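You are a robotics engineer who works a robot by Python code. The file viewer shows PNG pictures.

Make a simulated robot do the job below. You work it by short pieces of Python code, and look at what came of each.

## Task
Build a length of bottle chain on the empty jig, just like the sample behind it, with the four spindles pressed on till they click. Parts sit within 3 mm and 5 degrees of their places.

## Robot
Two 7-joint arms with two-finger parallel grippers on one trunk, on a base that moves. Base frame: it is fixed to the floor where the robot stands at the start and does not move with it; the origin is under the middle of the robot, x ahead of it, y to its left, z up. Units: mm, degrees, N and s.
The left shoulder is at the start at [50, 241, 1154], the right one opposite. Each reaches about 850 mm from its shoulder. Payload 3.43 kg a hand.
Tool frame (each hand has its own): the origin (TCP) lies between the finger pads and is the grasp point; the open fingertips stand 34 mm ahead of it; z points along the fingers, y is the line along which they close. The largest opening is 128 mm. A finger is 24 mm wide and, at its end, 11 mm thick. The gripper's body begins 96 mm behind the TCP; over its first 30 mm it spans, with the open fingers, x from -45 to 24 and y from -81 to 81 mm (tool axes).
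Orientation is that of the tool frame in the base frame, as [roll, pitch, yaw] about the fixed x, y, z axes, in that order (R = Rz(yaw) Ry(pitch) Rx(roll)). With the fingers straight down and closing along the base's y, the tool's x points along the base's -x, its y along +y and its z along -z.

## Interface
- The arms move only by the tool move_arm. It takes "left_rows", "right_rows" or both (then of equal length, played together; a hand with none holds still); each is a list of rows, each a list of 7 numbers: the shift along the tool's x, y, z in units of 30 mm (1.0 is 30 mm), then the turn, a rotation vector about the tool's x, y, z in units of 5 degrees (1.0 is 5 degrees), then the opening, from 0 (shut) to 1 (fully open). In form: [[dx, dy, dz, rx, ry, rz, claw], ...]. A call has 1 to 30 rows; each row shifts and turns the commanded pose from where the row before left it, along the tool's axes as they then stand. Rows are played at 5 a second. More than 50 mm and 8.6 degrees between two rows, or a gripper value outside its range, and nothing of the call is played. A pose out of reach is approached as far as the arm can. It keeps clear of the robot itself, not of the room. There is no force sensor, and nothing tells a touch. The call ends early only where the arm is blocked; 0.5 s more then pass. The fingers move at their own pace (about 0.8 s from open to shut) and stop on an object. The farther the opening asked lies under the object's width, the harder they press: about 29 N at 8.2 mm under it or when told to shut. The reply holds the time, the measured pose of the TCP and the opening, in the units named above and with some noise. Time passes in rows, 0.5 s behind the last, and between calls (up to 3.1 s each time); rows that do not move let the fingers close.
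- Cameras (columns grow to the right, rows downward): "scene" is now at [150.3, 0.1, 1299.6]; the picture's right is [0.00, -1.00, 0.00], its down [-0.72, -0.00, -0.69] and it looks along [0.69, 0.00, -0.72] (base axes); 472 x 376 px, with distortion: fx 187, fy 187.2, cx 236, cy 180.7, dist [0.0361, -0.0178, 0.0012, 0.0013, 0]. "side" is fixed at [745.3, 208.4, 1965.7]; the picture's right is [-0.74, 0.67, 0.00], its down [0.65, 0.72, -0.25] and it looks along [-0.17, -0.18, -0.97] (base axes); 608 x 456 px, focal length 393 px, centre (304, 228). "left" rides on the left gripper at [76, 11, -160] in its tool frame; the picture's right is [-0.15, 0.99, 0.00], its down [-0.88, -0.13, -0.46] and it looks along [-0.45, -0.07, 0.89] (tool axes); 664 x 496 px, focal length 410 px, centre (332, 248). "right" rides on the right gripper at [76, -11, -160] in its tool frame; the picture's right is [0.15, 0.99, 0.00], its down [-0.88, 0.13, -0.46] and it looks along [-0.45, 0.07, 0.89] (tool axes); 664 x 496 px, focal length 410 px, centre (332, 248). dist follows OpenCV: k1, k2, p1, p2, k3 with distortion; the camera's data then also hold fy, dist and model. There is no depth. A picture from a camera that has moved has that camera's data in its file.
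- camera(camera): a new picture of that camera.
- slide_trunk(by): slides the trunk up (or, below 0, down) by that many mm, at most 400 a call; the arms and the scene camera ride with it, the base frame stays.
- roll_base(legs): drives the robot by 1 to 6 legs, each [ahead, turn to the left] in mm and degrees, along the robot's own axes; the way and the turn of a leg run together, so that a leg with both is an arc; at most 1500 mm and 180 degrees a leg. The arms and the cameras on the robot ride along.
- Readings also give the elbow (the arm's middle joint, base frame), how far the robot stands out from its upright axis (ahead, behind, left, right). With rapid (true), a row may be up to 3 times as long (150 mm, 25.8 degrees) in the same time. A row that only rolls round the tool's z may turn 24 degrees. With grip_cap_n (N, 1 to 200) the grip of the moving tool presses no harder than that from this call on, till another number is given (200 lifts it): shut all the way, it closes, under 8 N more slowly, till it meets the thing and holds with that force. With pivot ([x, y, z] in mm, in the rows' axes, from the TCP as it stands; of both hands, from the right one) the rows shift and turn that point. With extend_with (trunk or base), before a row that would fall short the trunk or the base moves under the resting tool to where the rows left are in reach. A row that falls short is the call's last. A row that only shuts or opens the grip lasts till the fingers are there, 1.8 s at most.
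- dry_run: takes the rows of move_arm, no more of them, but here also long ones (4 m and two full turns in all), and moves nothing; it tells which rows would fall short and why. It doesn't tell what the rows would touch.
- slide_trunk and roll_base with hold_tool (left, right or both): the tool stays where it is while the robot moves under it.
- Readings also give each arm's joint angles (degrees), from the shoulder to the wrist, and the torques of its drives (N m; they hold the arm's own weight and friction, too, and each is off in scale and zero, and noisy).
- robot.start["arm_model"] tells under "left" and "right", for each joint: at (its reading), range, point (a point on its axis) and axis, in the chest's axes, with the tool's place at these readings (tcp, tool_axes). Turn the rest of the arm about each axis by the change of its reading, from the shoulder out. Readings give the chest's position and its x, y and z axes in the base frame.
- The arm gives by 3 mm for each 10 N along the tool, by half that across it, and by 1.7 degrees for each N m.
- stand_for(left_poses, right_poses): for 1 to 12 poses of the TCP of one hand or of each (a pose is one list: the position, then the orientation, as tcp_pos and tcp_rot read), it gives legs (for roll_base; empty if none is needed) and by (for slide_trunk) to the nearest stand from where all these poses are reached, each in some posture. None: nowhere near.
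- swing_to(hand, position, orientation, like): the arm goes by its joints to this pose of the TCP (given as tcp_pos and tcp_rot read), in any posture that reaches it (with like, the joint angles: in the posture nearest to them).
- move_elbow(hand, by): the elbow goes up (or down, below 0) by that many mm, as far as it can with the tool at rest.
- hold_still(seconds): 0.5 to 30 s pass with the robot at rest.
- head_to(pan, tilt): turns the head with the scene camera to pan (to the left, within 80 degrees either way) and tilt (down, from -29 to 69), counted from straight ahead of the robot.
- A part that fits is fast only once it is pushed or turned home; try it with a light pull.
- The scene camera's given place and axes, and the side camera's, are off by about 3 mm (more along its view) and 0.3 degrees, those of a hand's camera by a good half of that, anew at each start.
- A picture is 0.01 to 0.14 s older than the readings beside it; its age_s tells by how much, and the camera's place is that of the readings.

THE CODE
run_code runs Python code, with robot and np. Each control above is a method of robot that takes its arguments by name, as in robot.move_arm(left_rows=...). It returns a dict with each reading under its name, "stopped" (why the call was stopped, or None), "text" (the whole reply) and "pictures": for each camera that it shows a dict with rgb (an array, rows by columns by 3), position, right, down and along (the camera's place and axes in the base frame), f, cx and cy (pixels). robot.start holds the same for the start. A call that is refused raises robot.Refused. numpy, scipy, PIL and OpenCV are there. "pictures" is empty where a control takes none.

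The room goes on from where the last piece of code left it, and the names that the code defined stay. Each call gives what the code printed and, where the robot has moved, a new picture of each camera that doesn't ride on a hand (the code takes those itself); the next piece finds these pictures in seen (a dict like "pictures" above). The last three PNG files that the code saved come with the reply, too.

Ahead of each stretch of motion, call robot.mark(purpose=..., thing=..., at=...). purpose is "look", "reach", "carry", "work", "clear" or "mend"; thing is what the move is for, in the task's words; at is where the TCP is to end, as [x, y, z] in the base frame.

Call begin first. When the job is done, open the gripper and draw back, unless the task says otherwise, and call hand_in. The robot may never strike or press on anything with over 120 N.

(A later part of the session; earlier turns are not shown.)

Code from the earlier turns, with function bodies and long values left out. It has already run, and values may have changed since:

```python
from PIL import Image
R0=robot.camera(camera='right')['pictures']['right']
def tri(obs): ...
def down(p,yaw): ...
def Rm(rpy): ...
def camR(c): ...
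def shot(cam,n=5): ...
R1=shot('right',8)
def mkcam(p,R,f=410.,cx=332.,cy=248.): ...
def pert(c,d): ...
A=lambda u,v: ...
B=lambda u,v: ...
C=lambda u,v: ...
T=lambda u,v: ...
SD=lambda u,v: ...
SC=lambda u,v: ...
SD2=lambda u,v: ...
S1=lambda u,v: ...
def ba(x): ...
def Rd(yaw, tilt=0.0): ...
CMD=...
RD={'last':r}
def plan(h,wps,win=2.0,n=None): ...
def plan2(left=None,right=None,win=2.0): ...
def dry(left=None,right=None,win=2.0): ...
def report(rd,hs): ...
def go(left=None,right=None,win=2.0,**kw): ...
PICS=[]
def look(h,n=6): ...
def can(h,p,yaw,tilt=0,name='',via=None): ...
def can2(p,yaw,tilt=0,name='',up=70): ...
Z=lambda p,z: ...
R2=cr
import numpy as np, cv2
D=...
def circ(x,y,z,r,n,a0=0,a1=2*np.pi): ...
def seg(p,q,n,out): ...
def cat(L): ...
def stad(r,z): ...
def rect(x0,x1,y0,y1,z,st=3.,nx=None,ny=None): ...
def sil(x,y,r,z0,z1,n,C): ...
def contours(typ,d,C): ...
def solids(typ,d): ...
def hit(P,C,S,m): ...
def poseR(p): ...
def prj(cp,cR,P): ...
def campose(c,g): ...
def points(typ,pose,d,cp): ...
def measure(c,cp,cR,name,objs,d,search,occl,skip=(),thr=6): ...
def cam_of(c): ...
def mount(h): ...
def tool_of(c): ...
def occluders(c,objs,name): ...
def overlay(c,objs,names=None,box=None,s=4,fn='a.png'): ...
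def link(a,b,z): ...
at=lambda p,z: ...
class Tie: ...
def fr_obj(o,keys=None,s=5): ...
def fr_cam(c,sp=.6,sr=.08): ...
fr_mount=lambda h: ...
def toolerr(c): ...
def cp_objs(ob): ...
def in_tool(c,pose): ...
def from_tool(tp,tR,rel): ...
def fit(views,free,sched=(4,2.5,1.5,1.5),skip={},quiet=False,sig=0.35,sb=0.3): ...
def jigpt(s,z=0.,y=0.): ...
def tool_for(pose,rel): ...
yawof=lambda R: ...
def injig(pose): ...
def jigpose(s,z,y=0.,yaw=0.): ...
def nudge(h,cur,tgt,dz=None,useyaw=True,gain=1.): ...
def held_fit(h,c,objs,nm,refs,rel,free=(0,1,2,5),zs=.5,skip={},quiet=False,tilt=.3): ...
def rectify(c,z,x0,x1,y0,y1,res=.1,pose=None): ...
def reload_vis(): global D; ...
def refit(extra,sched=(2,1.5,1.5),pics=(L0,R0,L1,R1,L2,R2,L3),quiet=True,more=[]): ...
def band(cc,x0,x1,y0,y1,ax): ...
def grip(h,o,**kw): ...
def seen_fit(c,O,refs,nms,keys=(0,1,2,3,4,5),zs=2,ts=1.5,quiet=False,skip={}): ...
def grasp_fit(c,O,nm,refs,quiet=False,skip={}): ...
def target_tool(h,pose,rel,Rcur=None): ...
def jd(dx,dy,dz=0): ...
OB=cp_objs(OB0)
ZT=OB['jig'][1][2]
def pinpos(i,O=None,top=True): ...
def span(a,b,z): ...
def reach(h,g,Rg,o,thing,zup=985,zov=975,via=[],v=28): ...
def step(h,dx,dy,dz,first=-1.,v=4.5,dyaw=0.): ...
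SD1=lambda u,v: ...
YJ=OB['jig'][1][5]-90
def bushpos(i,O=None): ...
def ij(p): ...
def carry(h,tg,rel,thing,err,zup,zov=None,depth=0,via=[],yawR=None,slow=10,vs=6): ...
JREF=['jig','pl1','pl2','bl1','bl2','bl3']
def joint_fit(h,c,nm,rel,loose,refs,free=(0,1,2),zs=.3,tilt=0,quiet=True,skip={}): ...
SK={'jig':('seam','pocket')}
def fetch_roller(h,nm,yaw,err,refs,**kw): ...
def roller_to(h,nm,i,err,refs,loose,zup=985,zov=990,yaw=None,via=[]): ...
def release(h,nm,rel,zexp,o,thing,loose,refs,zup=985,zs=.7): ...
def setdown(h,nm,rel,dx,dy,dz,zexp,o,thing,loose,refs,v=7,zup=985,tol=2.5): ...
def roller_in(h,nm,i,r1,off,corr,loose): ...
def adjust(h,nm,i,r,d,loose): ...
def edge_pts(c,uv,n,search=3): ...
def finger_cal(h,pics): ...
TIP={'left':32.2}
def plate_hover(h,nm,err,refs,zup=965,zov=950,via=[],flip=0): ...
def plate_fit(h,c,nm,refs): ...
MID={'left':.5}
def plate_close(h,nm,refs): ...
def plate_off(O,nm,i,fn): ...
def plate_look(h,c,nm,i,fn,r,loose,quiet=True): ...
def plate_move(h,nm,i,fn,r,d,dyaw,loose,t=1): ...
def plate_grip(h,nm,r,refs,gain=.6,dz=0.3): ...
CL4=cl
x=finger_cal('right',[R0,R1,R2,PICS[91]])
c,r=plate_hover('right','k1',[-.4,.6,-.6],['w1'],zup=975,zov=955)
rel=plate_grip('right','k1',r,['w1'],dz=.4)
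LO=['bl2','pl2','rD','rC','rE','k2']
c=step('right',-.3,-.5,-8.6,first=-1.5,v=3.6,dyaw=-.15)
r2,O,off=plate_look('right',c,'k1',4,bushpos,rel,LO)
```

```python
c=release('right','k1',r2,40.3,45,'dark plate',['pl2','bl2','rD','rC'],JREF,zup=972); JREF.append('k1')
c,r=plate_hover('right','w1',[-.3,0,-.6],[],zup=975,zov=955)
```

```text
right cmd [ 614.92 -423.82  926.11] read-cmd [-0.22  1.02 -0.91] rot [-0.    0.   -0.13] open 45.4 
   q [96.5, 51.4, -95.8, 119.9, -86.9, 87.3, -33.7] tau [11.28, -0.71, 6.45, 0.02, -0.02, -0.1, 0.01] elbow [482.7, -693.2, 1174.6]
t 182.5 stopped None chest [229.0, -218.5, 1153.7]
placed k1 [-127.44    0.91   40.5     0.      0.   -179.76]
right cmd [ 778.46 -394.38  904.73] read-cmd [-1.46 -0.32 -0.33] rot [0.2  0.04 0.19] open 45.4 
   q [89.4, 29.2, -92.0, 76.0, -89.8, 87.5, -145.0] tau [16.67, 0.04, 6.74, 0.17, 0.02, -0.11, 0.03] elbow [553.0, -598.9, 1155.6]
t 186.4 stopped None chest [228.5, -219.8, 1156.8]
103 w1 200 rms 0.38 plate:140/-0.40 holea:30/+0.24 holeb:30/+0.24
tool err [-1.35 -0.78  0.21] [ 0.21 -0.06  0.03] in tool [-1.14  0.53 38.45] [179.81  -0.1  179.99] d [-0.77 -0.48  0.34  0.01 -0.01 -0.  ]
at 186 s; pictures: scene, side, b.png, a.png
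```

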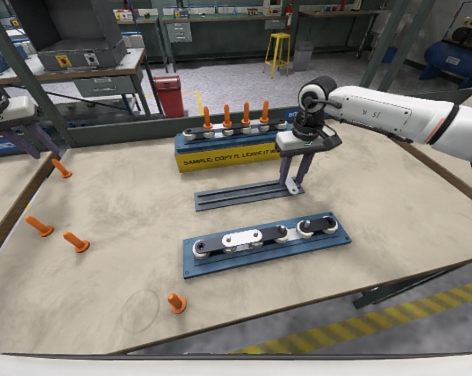

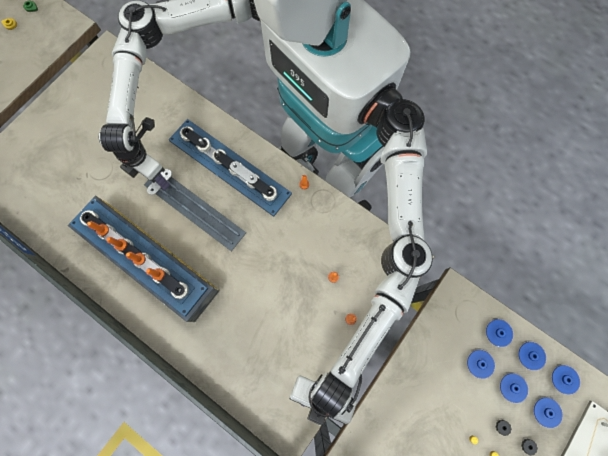

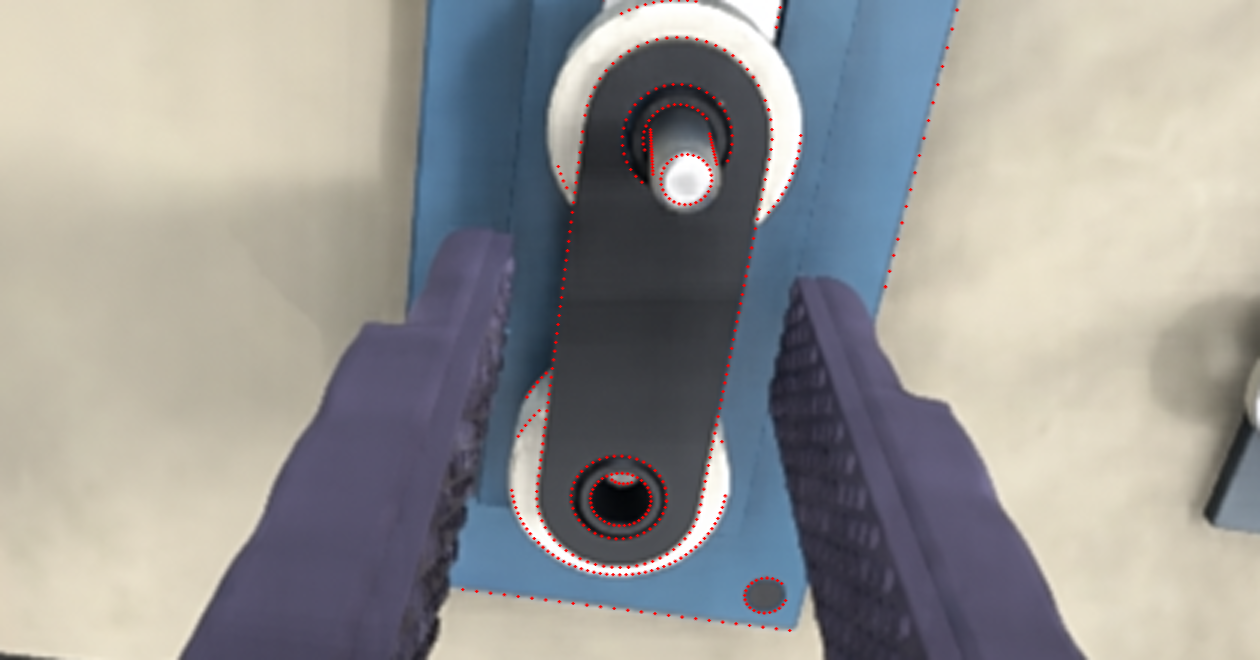

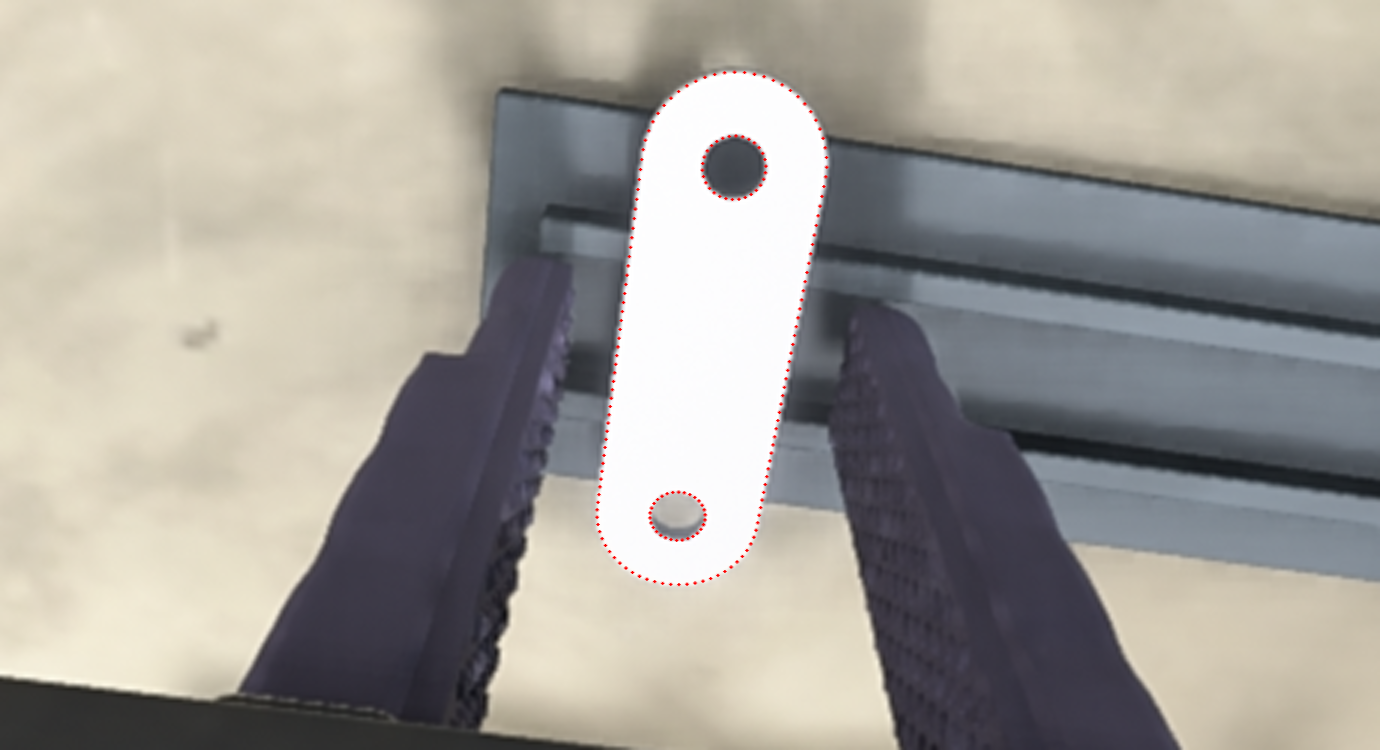

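```python
rel=plate_grip('right','w1',r,[],dz=.5)
LO=['pl2','k1','k2','rD','rE','w2','pl1']
if rel:
    tg=span(pinpos(3),pinpos(4),67.3+4); tg[5]-=180; print(injig(tg))
    c=carry('right',tg,rel,'bright plate',[-.5,.4,-.3],955,975,25,slow=10,vs=6)
    if c: r1,O,off=plate_look('right',c,'w1',3,pinpos,rel,LO,quiet=False)
```

```text
right cmd [ 778.81 -394.36  899.92] read-cmd [-1.41 -0.94  0.48] rot [0.2  0.04 0.09] open 45.0 
   q [88.9, 29.2, -92.1, 76.0, -90.1, 87.1, -144.9] tau [16.53, -0.23, 6.78, -0.32, 0.02, -0.09, 0.01] elbow [551.5, -598.4, 1148.6]
t 186.9 stopped None chest [228.5, -219.8, 1156.9]
104 w1 200 rms 0.34 plate:140/-0.33 holea:30/+0.26 holeb:30/+0.11
tool err [-1.83 -0.61 -0.01] [ 0.22 -0.07  0.07] in tool [-1.29  0.27 33.41] [ 179.8    -0.11 -179.98] d [ 0.49 -0.31 -0.51 -0.    0.   -0.  ]
right cmd [ 778.81 -394.36  899.92] read-cmd [ 0.19 -0.64  0.18] rot [ 0.12 -0.08  0.09] open 28.1 
   q [88.9, 29.0, -92.2, 75.7, -90.2, 87.0, -145.0] tau [15.02, -0.48, 6.18, 0.53, 0.39, -0.2, -0.01] elbow [553.7, -593.8, 1151.6]
t 187.7 stopped None chest [228.4, -219.7, 1156.9]
in tool [-0.27  0.51 32.79] [179.9   -0.21 179.85] pose [ 777.66 -393.41  866.49    0.13    0.09   11.26]
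[ -63.9     0.54   71.3     0.      0.   -179.96]
to [ 602.97 -361.45  954.94] -78.96980123534757
right cmd [ 602.97 -361.45  954.94] read-cmd [ 0.03  0.55 -0.54] rot [-0.18 -0.14  0.07] open 28.1 
   q [99.6, 40.4, -93.3, 119.1, -82.3, 89.2, -23.3] tau [12.22, 0.34, 6.35, -0.68, -0.01, -0.15, 0.01] elbow [518.7, -647.6, 1194.6]
t 191.5 stopped None chest [229.6, -219.5, 1153.5]
106 jig 36 rms 0.15 base:36/-0.11
106 pl2 19 rms 0.48 topa:8/-0.01 topb:11/+0.17
106 k2 69 rms 0.32 plate:69/-0.24
106 w2 27 rms 0.28 plate:24/-0.25 holeb:3/+0.37
106 k1 14 rms 0.22 plate:14/+0.03
106 w1 145 rms 0.23 plate:85/-0.10 holea:30/+0.02 holeb:30/+0.32
w1 in jig [ -63.      0.34   72.46   -0.09   -0.16 -179.78] in tool [-0.1   0.49 32.43] tool err [-0.49  1.29  0.5 ] [-0.24 -0.11  0.22]
targets [array([-32.06,   0.81,  67.34]), array([-95.56,   0.72,  67.34])] OFFSET [ 0.81 -0.43  5.12  0.14]
at 192 s; pictures: scene, side, a.png
```

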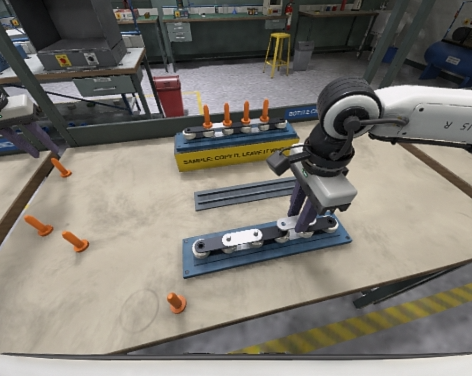

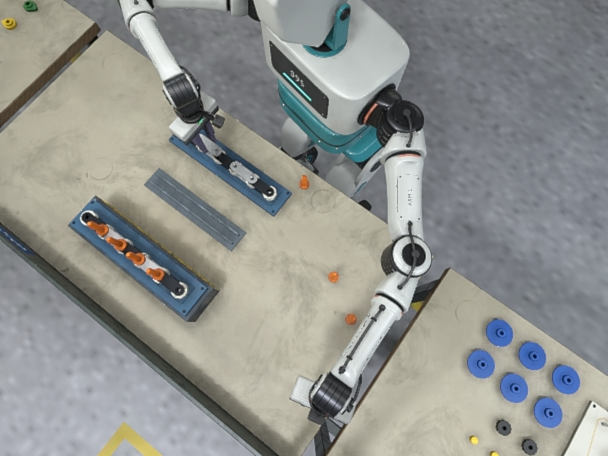

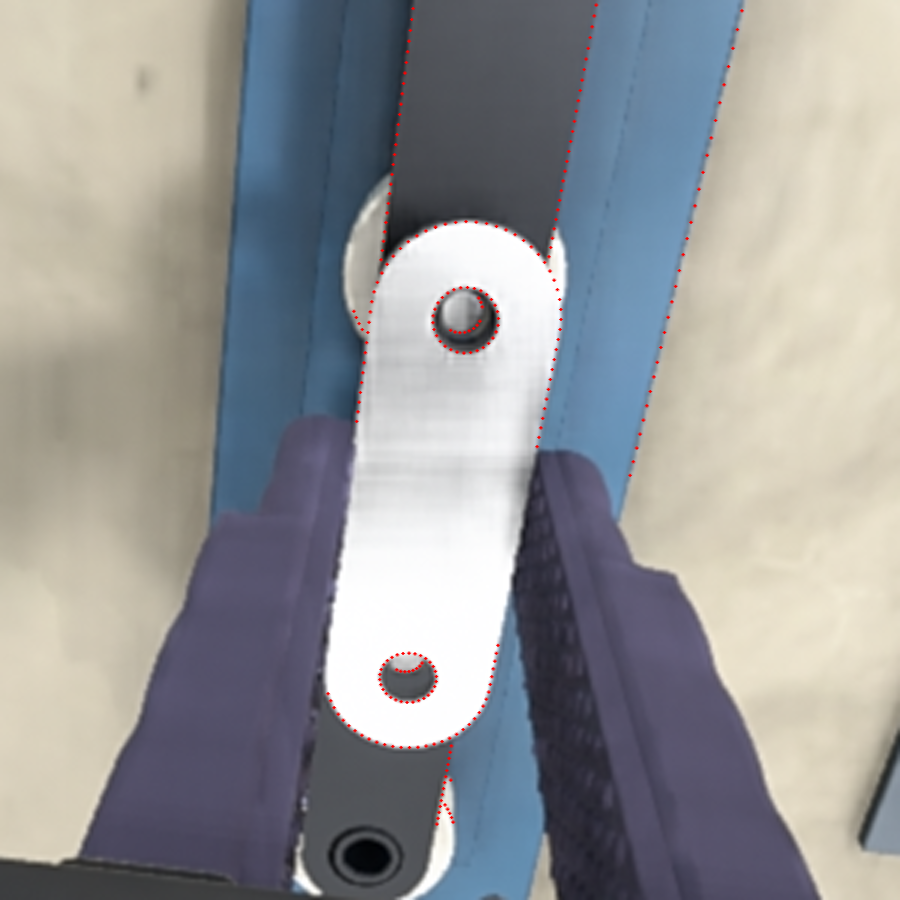

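```python
c=step('right',-.45,.35,-8.8,first=-1.8,v=3.6)
r2,O,off=plate_look('right',c,'w1',3,pinpos,rel,LO)
```

```text
right cmd [ 602.71 -361.96  946.14] read-cmd [-0.71  1.46  0.96] rot [-0.2  -0.04  0.17] open 28.1 
   q [98.6, 40.5, -93.9, 119.4, -83.6, 88.4, -23.2] tau [12.1, 0.18, 6.77, -0.69, 0.13, -0.22, -0.04] elbow [520.1, -651.3, 1188.9]
t 192.5 stopped None chest [229.7, -219.5, 1153.5]
w1 in jig [ -63.34    0.93   63.41   -0.3     0.2  -179.74] in tool [-0.03  0.48 32.1 ] tool err [-0.7   1.23 -0.08] [-0.13 -0.07  0.25]
targets [array([-31.92,   0.67,  67.34]), array([-95.42,   0.56,  67.34])] OFFSET [ 0.33  0.31 -3.93  0.16]
at 193 s; pictures: scene, side, a.png
```

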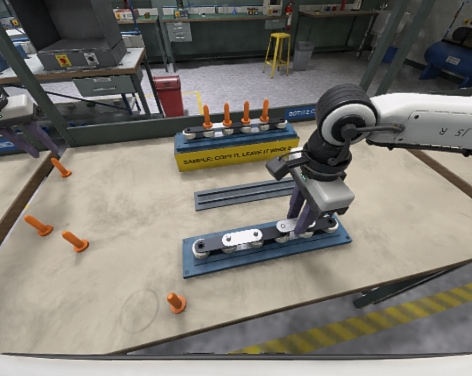

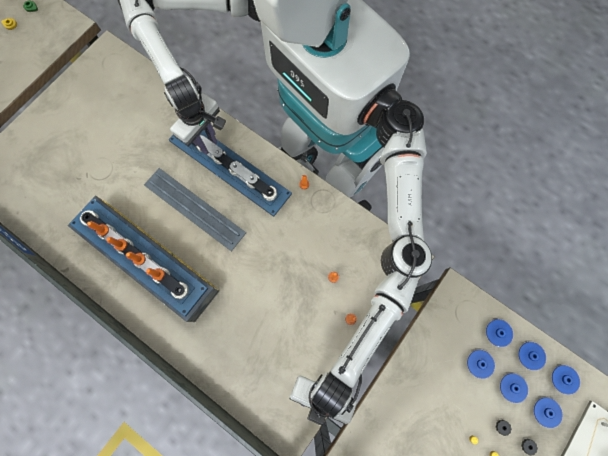

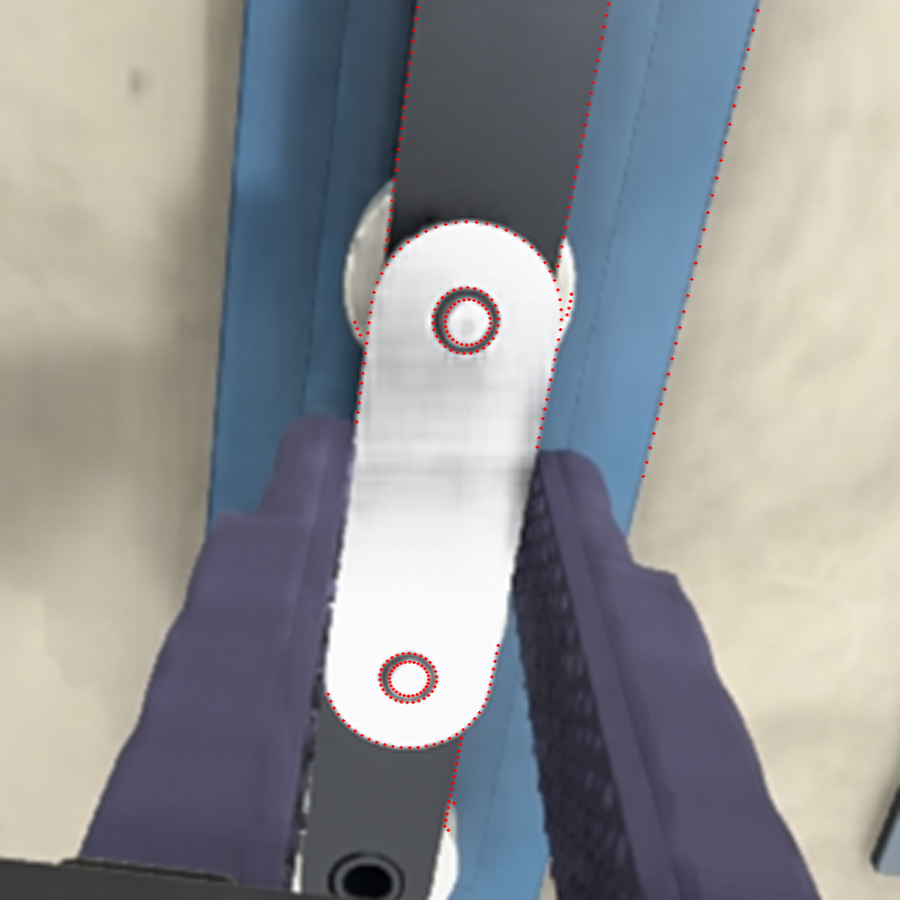

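```python
p0=CMD['right']['p']; go(right=[dict(p=p0+jd(-.1,-.3,-16.2),v=7)],win=.6)
r3,O,off=plate_look('right',look('right'),'w1',3,pinpos,rel,LO)
if off[2]<-19:
    c=release('right','w1',r3,46.3,45,'bright plate',['pl2','k1','k2'],JREF,zup=975); JREF.append('w1')
    print([ij(pinpos(i)) for i in (1,2,3,4)])
o=OB['sp1'][1]; g=np.array([o[0],o[1],ZT+7+36.]); p0=CMD['right']['p']
for y in (-79,-50,-20,11,25,35,45):
    w=[dict(p=Z(p0,985),v=32),dict(p=Z(g,980),R=Rd(y),o=38),dict(p=g,v=26)]
    print(y,robot.dry_run(right_rows=plan('right',w)[0])['text'][:200])
```

```text
right cmd [ 603.03 -362.    929.94] read-cmd [-0.13  0.9   0.36] rot [-0.1  -0.02  0.17] open 28.1 
   q [96.9, 40.7, -95.0, 119.7, -85.8, 87.0, -23.2] tau [11.57, 0.08, 6.51, -0.02, -0.02, -0.07, -0.04] elbow [521.7, -655.1, 1181.4]
t 193.4 stopped None chest [229.6, -219.5, 1153.6]
w1 in jig [ -64.15    1.07   48.35   -0.13    0.02 -179.75] in tool [-0.03  0.47 32.13] tool err [-0.97  0.43  1.09] [-0.11 -0.04  0.28]
targets [array([-31.81,   0.92,  67.34]), array([-95.31,   0.73,  67.34])] OFFSET [ -0.58   0.25 -18.99   0.07]
-79 every row is in reach
-50 every row is in reach
-20 right hand would fall short: row 10, 11, 12, 14, 15 (row 10: the arm would meet the robot's body; short by 7.0 mm and 1.0 degrees; the last pose is in reach with the trunk moved by -200.0 mm; with ext
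11 right hand would fall short: row 14, 15, 16, 18, 19 (row 14: the arm would meet the robot's body; short by 22.0 mm and 7.0 degrees; the last pose is in reach with the trunk moved by -200.0 mm; with ex
25 right hand would fall short: row 16, 17, 18, 20, 21 (row 16: the arm would meet the robot's body; short by 15.0 mm and 5.0 degrees; the last pose is in reach with the trunk moved by 50.0 mm; with exte
35 every row is in reach
45 every row is in reach
at 193 s; pictures: scene, side, a.png
```

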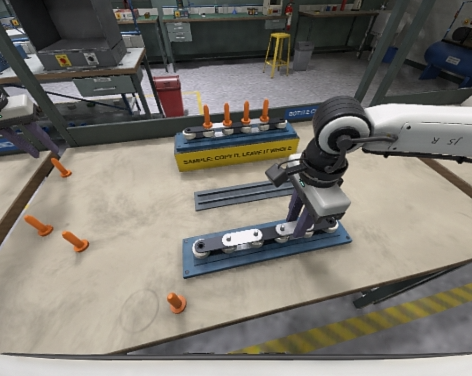

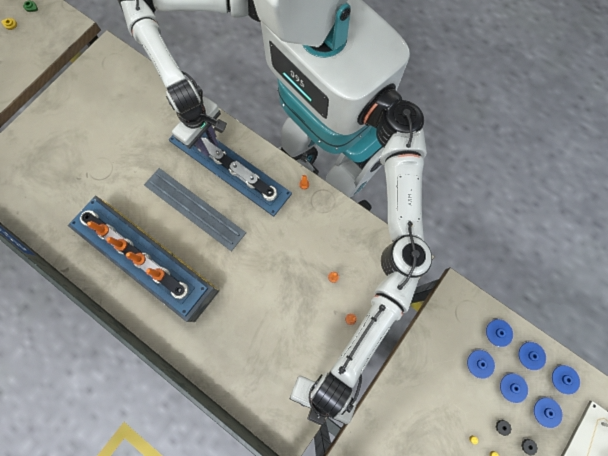

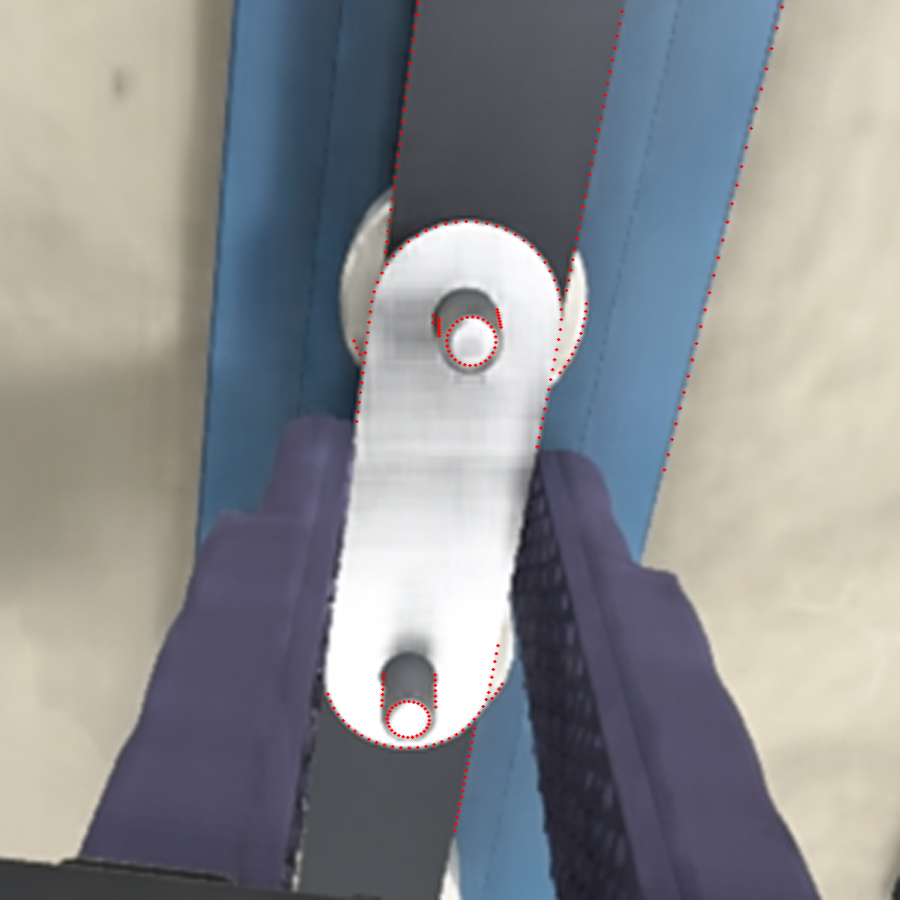

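```python
c=release('right','w1',r3,46.3,45,'bright plate',['pl2','k1','k2'],JREF,zup=975); JREF.append('w1')
print([ij(pinpos(i)) for i in (1,2,3,4)])
o=OB['sp1'][1]; g=np.array([o[0],o[1],ZT+44.])-np.array([-.5,.8,0])
c=reach('right',g,Rd(YJ-90),38,'spindle',zup=978,zov=980,v=26)
if c:
    O=cp_objs(OB); fit([(c,O,['sp1']+JREF)],fr_cam(c,1.5,.1),sched=(6,4,2,1.5),skip=SK); print(toolerr(c),'in tool',in_tool(c,O['sp1'][1])[0]); overlay(c,O,['sp1']+JREF,box=(120,100,540,350))
```

```text
right cmd [ 603.03 -362.    929.94] read-cmd [1.07 1.9  0.26] rot [-0.08 -0.12  0.07] open 45.1 
   q [96.9, 40.5, -95.0, 119.7, -85.8, 87.0, -23.1] tau [11.87, -0.67, 6.48, -0.77, 0.09, -0.08, -0.04] elbow [523.3, -650.2, 1181.4]
t 194.1 stopped None chest [229.6, -219.4, 1153.5]
placed w1 [ -63.43    0.76   46.94    0.      0.   -179.7 ]
[array([95.41, -0.23, 67.34]), array([31.91,  0.51, 67.34]), array([-31.7 ,   0.56,  67.34]), array([-95.2 ,   0.43,  67.34])]
right cmd [ 461.14 -104.68  894.73] read-cmd [-1.24  0.68  0.77] rot [0.1  0.02 0.06] open 38.0 
   q [98.9, -12.8, -98.9, 105.6, -84.4, 77.1, 15.2] tau [9.89, 1.53, 6.12, -0.29, -0.05, -0.15, -0.03] elbow [573.3, -375.3, 1193.3]
t 197.3 stopped None chest [229.9, -218.9, 1152.7]
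110 sp1 126 rms 0.61 flange:29/-0.23 flangen:35/-0.32 sil:51/-0.63 top:10/-1.30 foot:1/-0.33
110 jig 93 rms 0.32 base:17/+0.15 basen:22/+0.04 baseb:24/+0.33 raise:4/-0.36 seam:2/-0.23 screw:24/+0.15
(array([-1.92,  0.57,  0.15]), array([0.05, 0.11, 0.05])) in tool [-0.1   1.52 44.33]
at 197 s; pictures: scene, side, b.png, a.png
```

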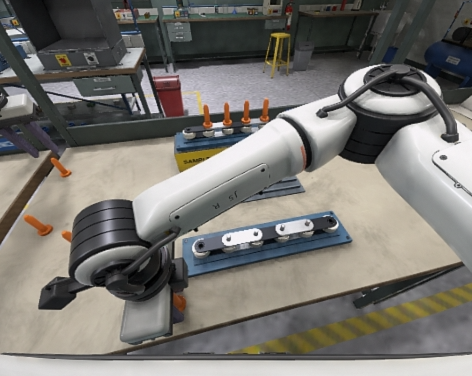

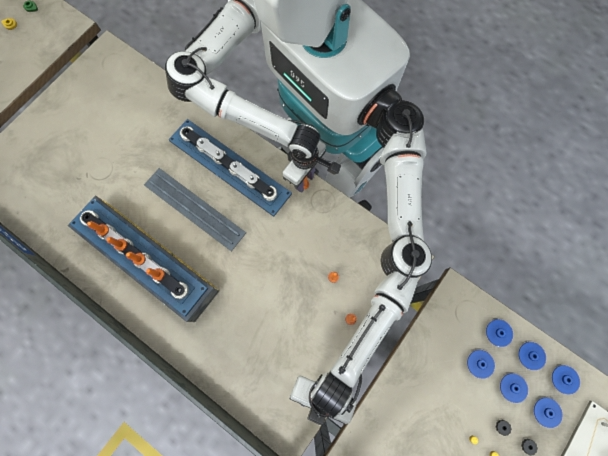

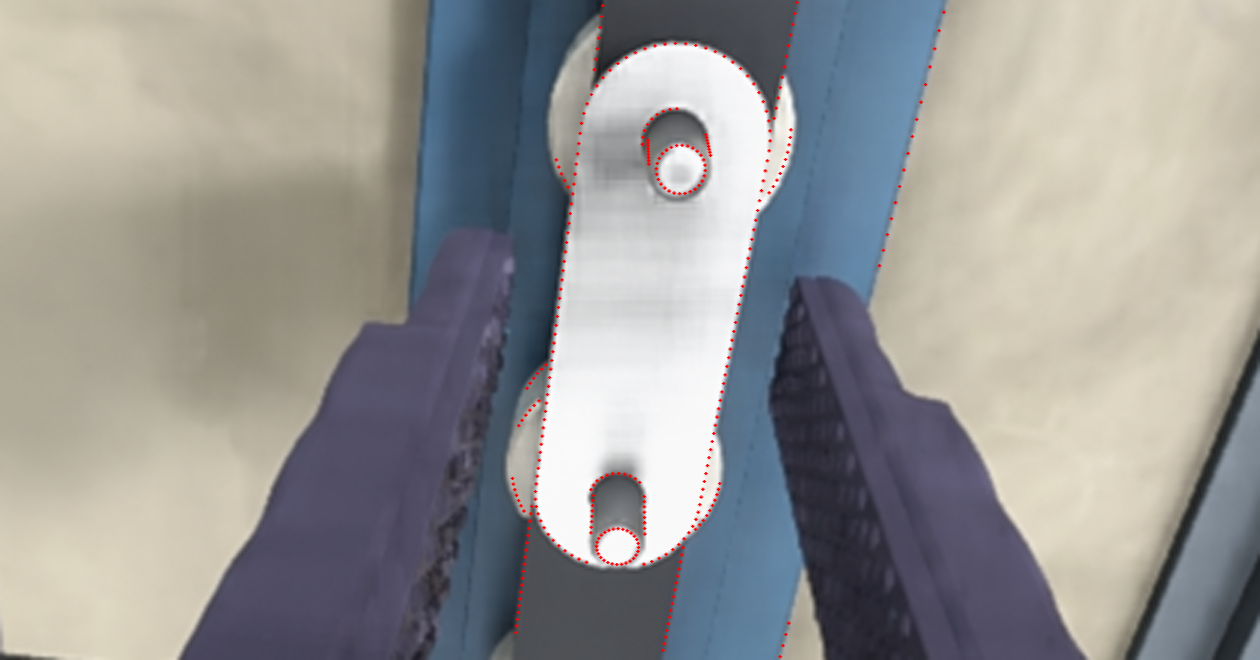

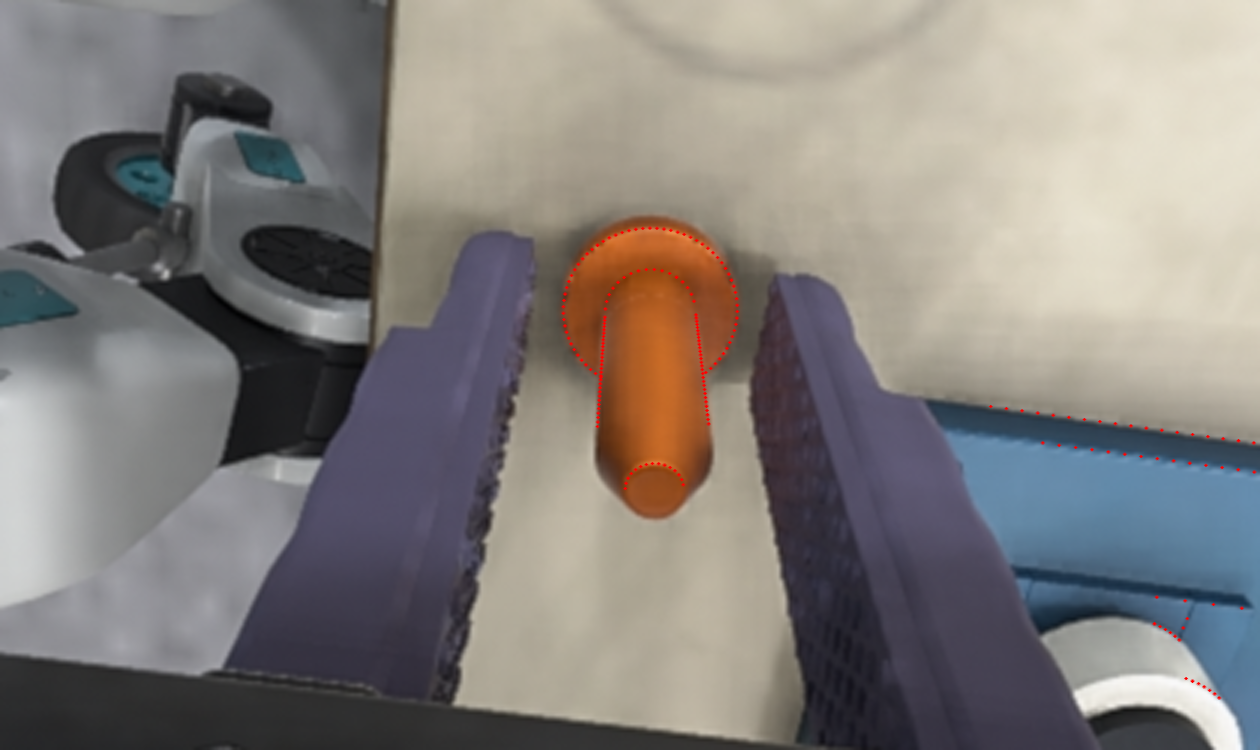

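```python
import inspect
for k,v in OB.items(): print(k,v[0],np.round(v[1],1))
print(D)
Image.fromarray(cv2.resize(PICS[110]['rgb'],None,fx=2,fy=2,interpolation=cv2.INTER_CUBIC)).save('a.png')
Image.fromarray(cv2.resize(CL4['rgb'],None,fx=2,fy=2,interpolation=cv2.INTER_CUBIC)).save('b.png')
Image.fromarray(cv2.resize(seen['side']['rgb'],None,fx=2,fy=2,interpolation=cv2.INTER_CUBIC)).save('c.png')
print(RD['last']['text'])
```

```text
jig jig [ 591.2 -298.4  850.6    0.     0.   101.1]
pl1 pin [ 578.8 -236.   865.1    0.     0.   100.5]
pl2 pin [ 603.  -360.8  865.1    0.     0.   101.3]
bl1 bush [ 590.5 -299.5  869.3    0.     0.   101. ]
bl2 bush [ 615.  -423.2  869.2    0.     0.   281.6]
bl3 bush [ 567.2 -173.6  869.2    0.     0.   101. ]
rA roller [ 572.9 -204.7  873.9    0.     0.     7.8]
rB roller [ 561.2 -142.9  873.9    0.     0.    -0. ]
rC roller [ 621.1 -454.5  873.9    0.     0.     0. ]
rD roller [ 608.9 -392.8  873.9    0.     0.     0.1]
rE roller [ 596.4 -330.4  873.9    0.     0.     0.1]
rF roller [ 584.8 -268.8  873.9    0.     0.     0.2]
sp1 spindle [ 460.6 -103.9  850.6    0.     0.     0. ]
sp2 spindle [587.8 158.6 850.6   0.    0.    0. ]
sp3 spindle [631.4 275.6 850.6   0.    0.    0. ]
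sp4 spindle [843.  349.  850.6   0.    0.    0. ]
k3 dark [ 567.5 -173.9  891.1    0.     0.   -79. ]
w2 bright [ 578.5 -236.2  897.1    0.     0.   -79.3]
k2 dark [ 591.2 -299.5  890.8    0.     0.   -78.7]
k1 dark [ 614.9 -423.6  891.     0.     0.   -78.6]
w1 bright [ 602.7 -360.8  897.5    0.     0.   -78.6]
{'t': np.float64(4.400514892515466), 'pw': np.float64(14.453810591565796), 'pww': np.float64(14.555449206869897), 'pr': np.float64(4.509323631574217), 'ph': np.float64(52.808506546718256), 'ptr': np.float64(3.4734555574502006), 'br': 7.78, 'bi': 5.3, 'bh': np.float64(27.44674758036316), 'rr': np.float64(19.888334875378497), 'ri': 8.5, 'rh': np.float64(17.01908561476852), 'kr': 8.4, 'wr': 5.0, 'fr': np.float64(14.878864870641515), 'fh': np.float64(7.022999434058629), 'sr': np.float64(7.707613873038958), 'sh': np.float64(69.04278976030928), 'str': np.float64(3.684914924738574), 'jb': np.float64(13.024431768009885), 'jr': np.float64(18.38770683888917), 'jph': np.float64(34.053092216703405), 'jw': np.float64(44.65840424314583), 'jl': np.float64(204.537822479453), 'scr': np.float64(4.491434905394939), 'scx': np.float64(195.8882102526247), 'scy': np.float64(36.00916279851262), 'sch': np.float64(13.753151559537443), 'rw': np.float64(26.884472858949298), 'rl': np.float64(179.65426931098855), 'pkw': np.float64(15.276812333459116), 'pkl': np.float64(47.056737185367055), 'smw': np.float64(15.189733250688455), 'rt': np.float64(20.090318521727117), 'rf': 19.3, 'rb': np.float64(19.834367589794294)}
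time_s: 197.3
left_tcp_pos: [840.2, 352.2, 972.8]
left_tcp_rot: [-180.0, 14.8, -155.0]
left_opening: 38.2
left_joint angles: [93.6, 50.2, -84.7, 37.9, 81.6, -82.2, 13.3]
left_joint torques: [14.77, 1.32, 4.52, 0.48, 0.08, 0.14, -0.24]
left_elbow: [496.1, 244.3, 1168.9]
right_tcp_pos: [459.9, -104.0, 895.5]
right_tcp_rot: [180.0, -0.1, 101.2]
right_opening: 38.0
right_joint angles: [98.9, -12.8, -98.9, 105.6, -84.4, 77.1, 15.2]
right_joint torques: [9.89, 1.53, 6.12, -0.29, -0.05, -0.15, -0.03]
right_elbow: [573.3, -375.3, 1193.3]
right joints allow a turn about the tool's z of: [160.0, -30.0]
trunk travel left (down, up): [-325.0, 76.0]
robot x, y, heading: [230.8, -219.0, -0.4]
stands out: [635.0, 280.0, 635.0, 302.0]
chest position: [229.9, -218.9, 1152.7]
chest axes: [[0.9999, -0.0111, 0.0], [0.0111, 0.9999, 0.0], [0.0, 0.0, 1.0]]
head pan, tilt: [0.1, 46.3]
at 197 s; pictures: a.png, b.png, c.png
```

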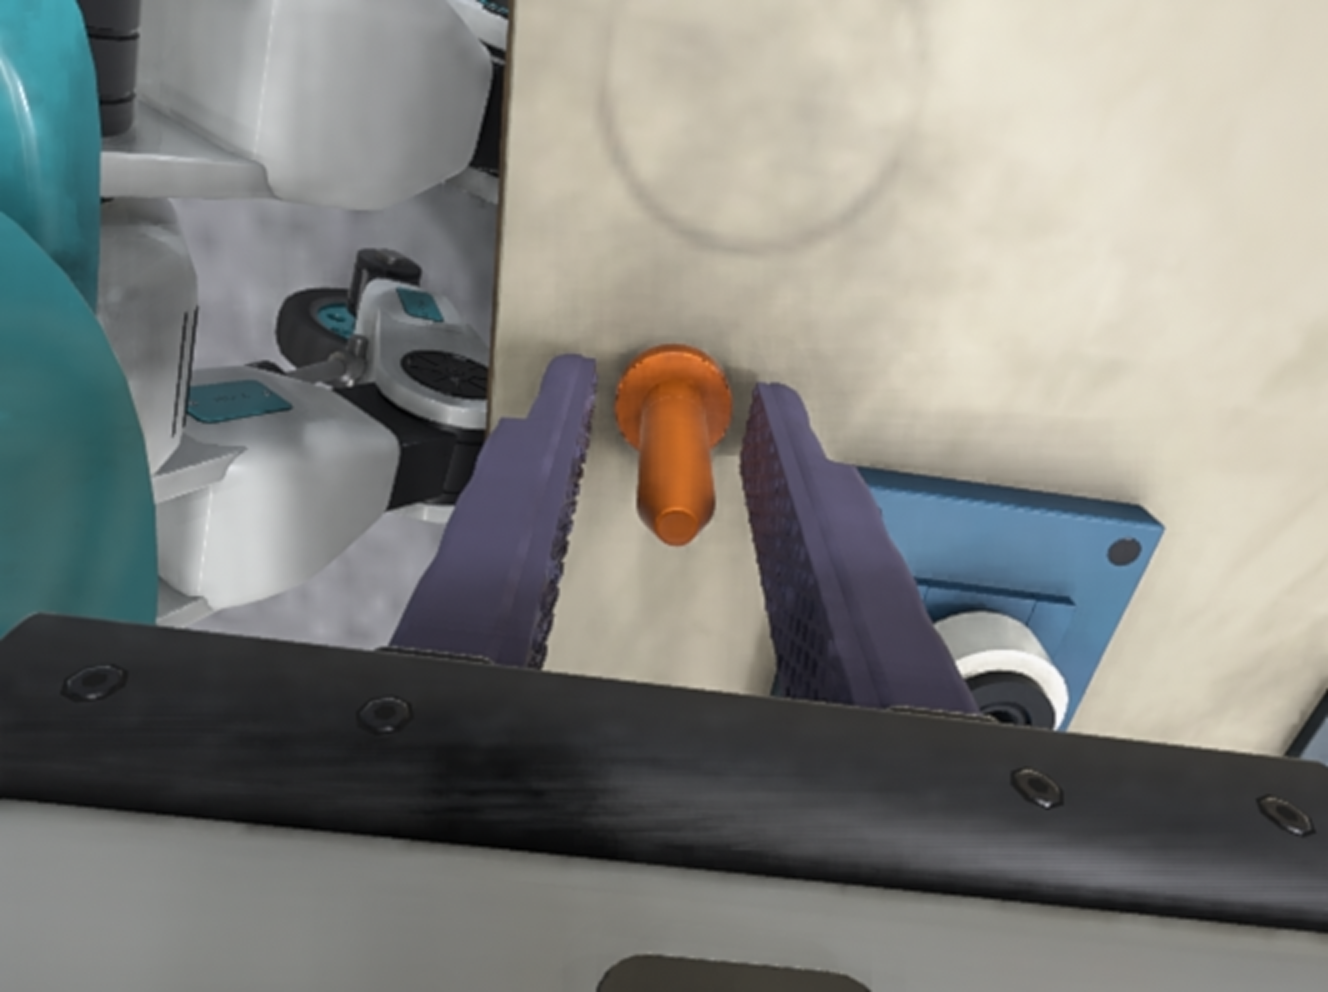

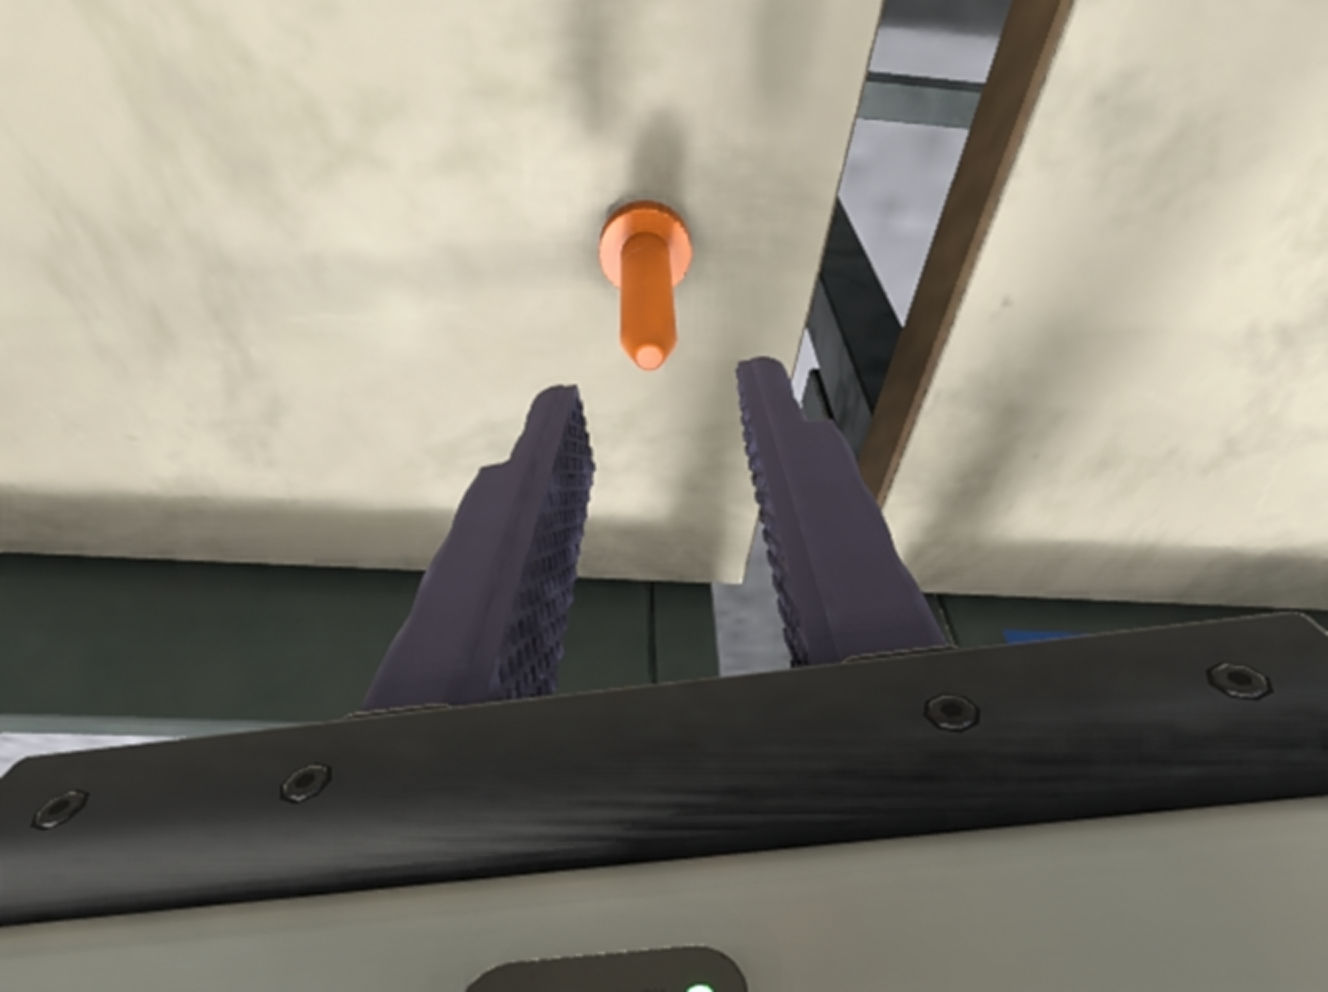

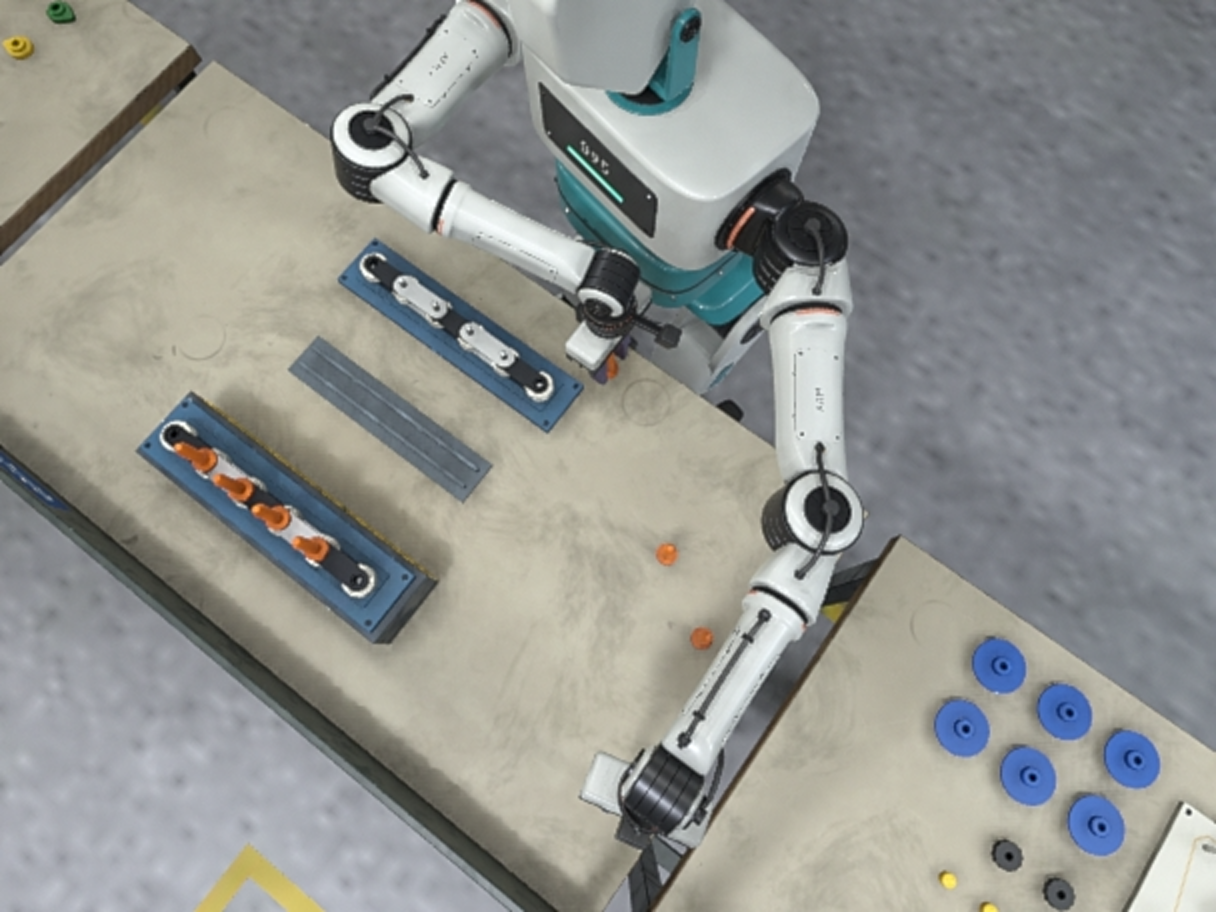

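```python
robot.mark(purpose='reach',thing='spindle',at=[float(x) for x in CMD['right']['p']])
grip('right',3); c=look('right')
O=cp_objs(OB)
rel=grasp_fit(c,O,'sp1',['jig'],skip=SK)
overlay(c,O,['sp1'],box=(230,140,450,300),fn='a.png')
```

```text
right cmd [ 461.14 -104.68  894.73] read-cmd [-1.34  0.58  0.67] rot [0.1  0.02 0.06] open 15.2 
   q [98.9, -12.7, -98.9, 105.6, -84.4, 77.1, 15.2] tau [10.29, 1.11, 6.77, -0.63, 0.09, -0.04, -0.06] elbow [573.3, -375.3, 1193.3]
t 198.5 stopped None chest [229.9, -219.0, 1152.7]
111 jig 115 rms 0.26 base:17/+0.08 basen:28/+0.00 baseb:30/+0.13 raise:9/-0.35 seam:2/-0.11 screw:29/+0.16
111 sp1 27 rms 0.47 flangen:15/+0.15 top:12/-0.65
in tool [ 0.04  0.75 44.69] [179.87   0.16 101.11] tool err [-2.46  0.87  0.51] [ 0.06  0.12 -0.02] pose [ 459.32 -103.59  850.55   -0.07   -0.04    0.  ]
at 199 s; pictures: scene, side, a.png
```

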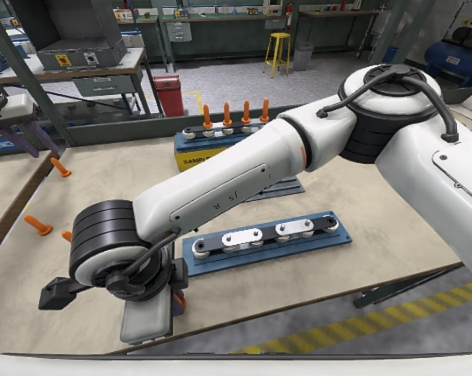

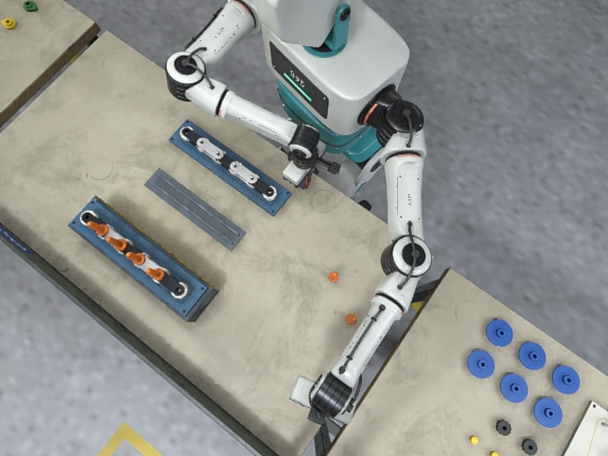

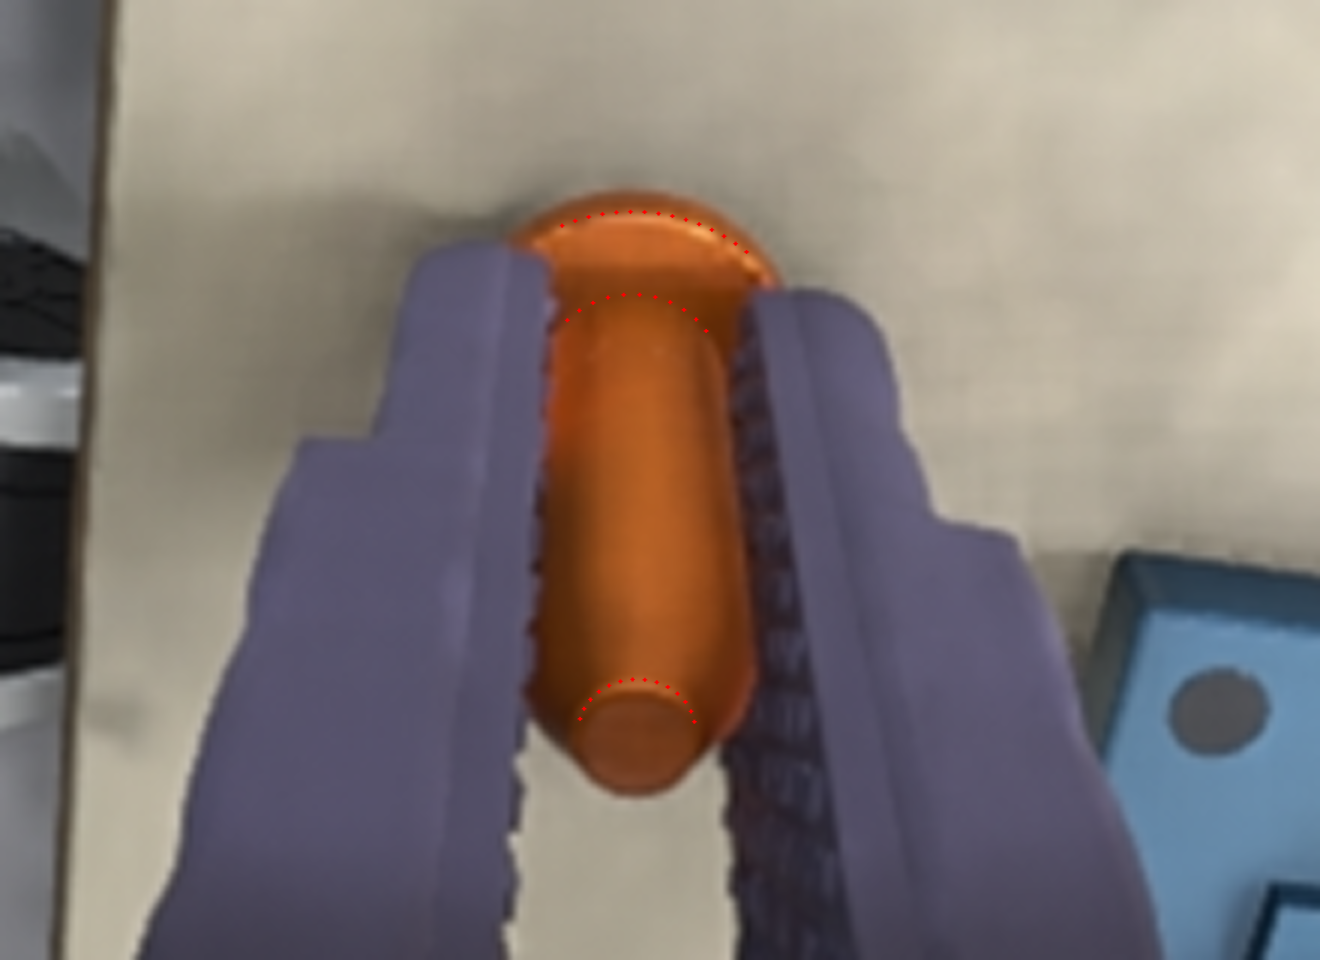

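```python
s=open('vis.py').read()
old=s[s.index("    if typ=='spindle':\n        L.append"):s.index("    if typ=='jig':\n        L.append")]
new='''    if typ=='spindle':
        L.append((circ(0,0,d['fh'],d['fr'],80),0,-1,'flange')); L.append((circ(0,0,d['fh'],d['frn'],80),1,1,'nflange')); L.append((circ(0,0,.3,d['frb'],80),0,1,'bot'))
        L.append((sil(0,0,d['sr'],d['fh']+3,d['sh']-16,30,C),0,0,'sil')); L.append((circ(0,0,d['sh'],d['str'],36),0,1,'ntop')); L.append((circ(0,0,d['sh'],d['strf'],36),0,-1,'ftop'))
'''
open('vis.py','w').write(s.replace(old,new))
D.update(frn=14.6,frb=14.9,strf=3.7)
reload_vis()
def zoom(c,box,s=8): 
    a=c['f32'] if 'f32' in c else c['rgb']
    return np.clip(cv2.resize(a[box[1]:box[3],box[0]:box[2]].astype(np.float32),None,fx=s,fy=s,interpolation=cv2.INTER_CUBIC),0,255).astype(np.uint8)
c0=PICS[110]
O=cp_objs(OB)
fit([(c0,O,['jig','sp1'])],fr_cam(c0,1.2,.1)+fr_obj(O['sp1']),skip=SK)
overlay(c0,O,['sp1'],box=(290,165,390,280),fn='a.png')
Image.fromarray(zoom(c0,(290,165,390,280),9)).save('b.png')
Image.fromarray(zoom(CL4,(280,90,370,195),10)).save('c.png')
print(in_tool(c0,O['sp1'][1])[0])
```

```text
110 jig 93 rms 0.36 base:17/+0.21 basen:22/-0.11 baseb:24/+0.29 raise:4/-0.74 seam:2/-0.34 screw:24/+0.17
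110 sp1 178 rms 0.60 flange:29/+0.00 nflange:35/-0.73 bot:31/+0.27 sil:50/-0.53 ntop:16/-0.14 ftop:17/-0.69
[ 0.36  1.38 43.03]
at 199 s; pictures: a.png, b.png, c.png
```

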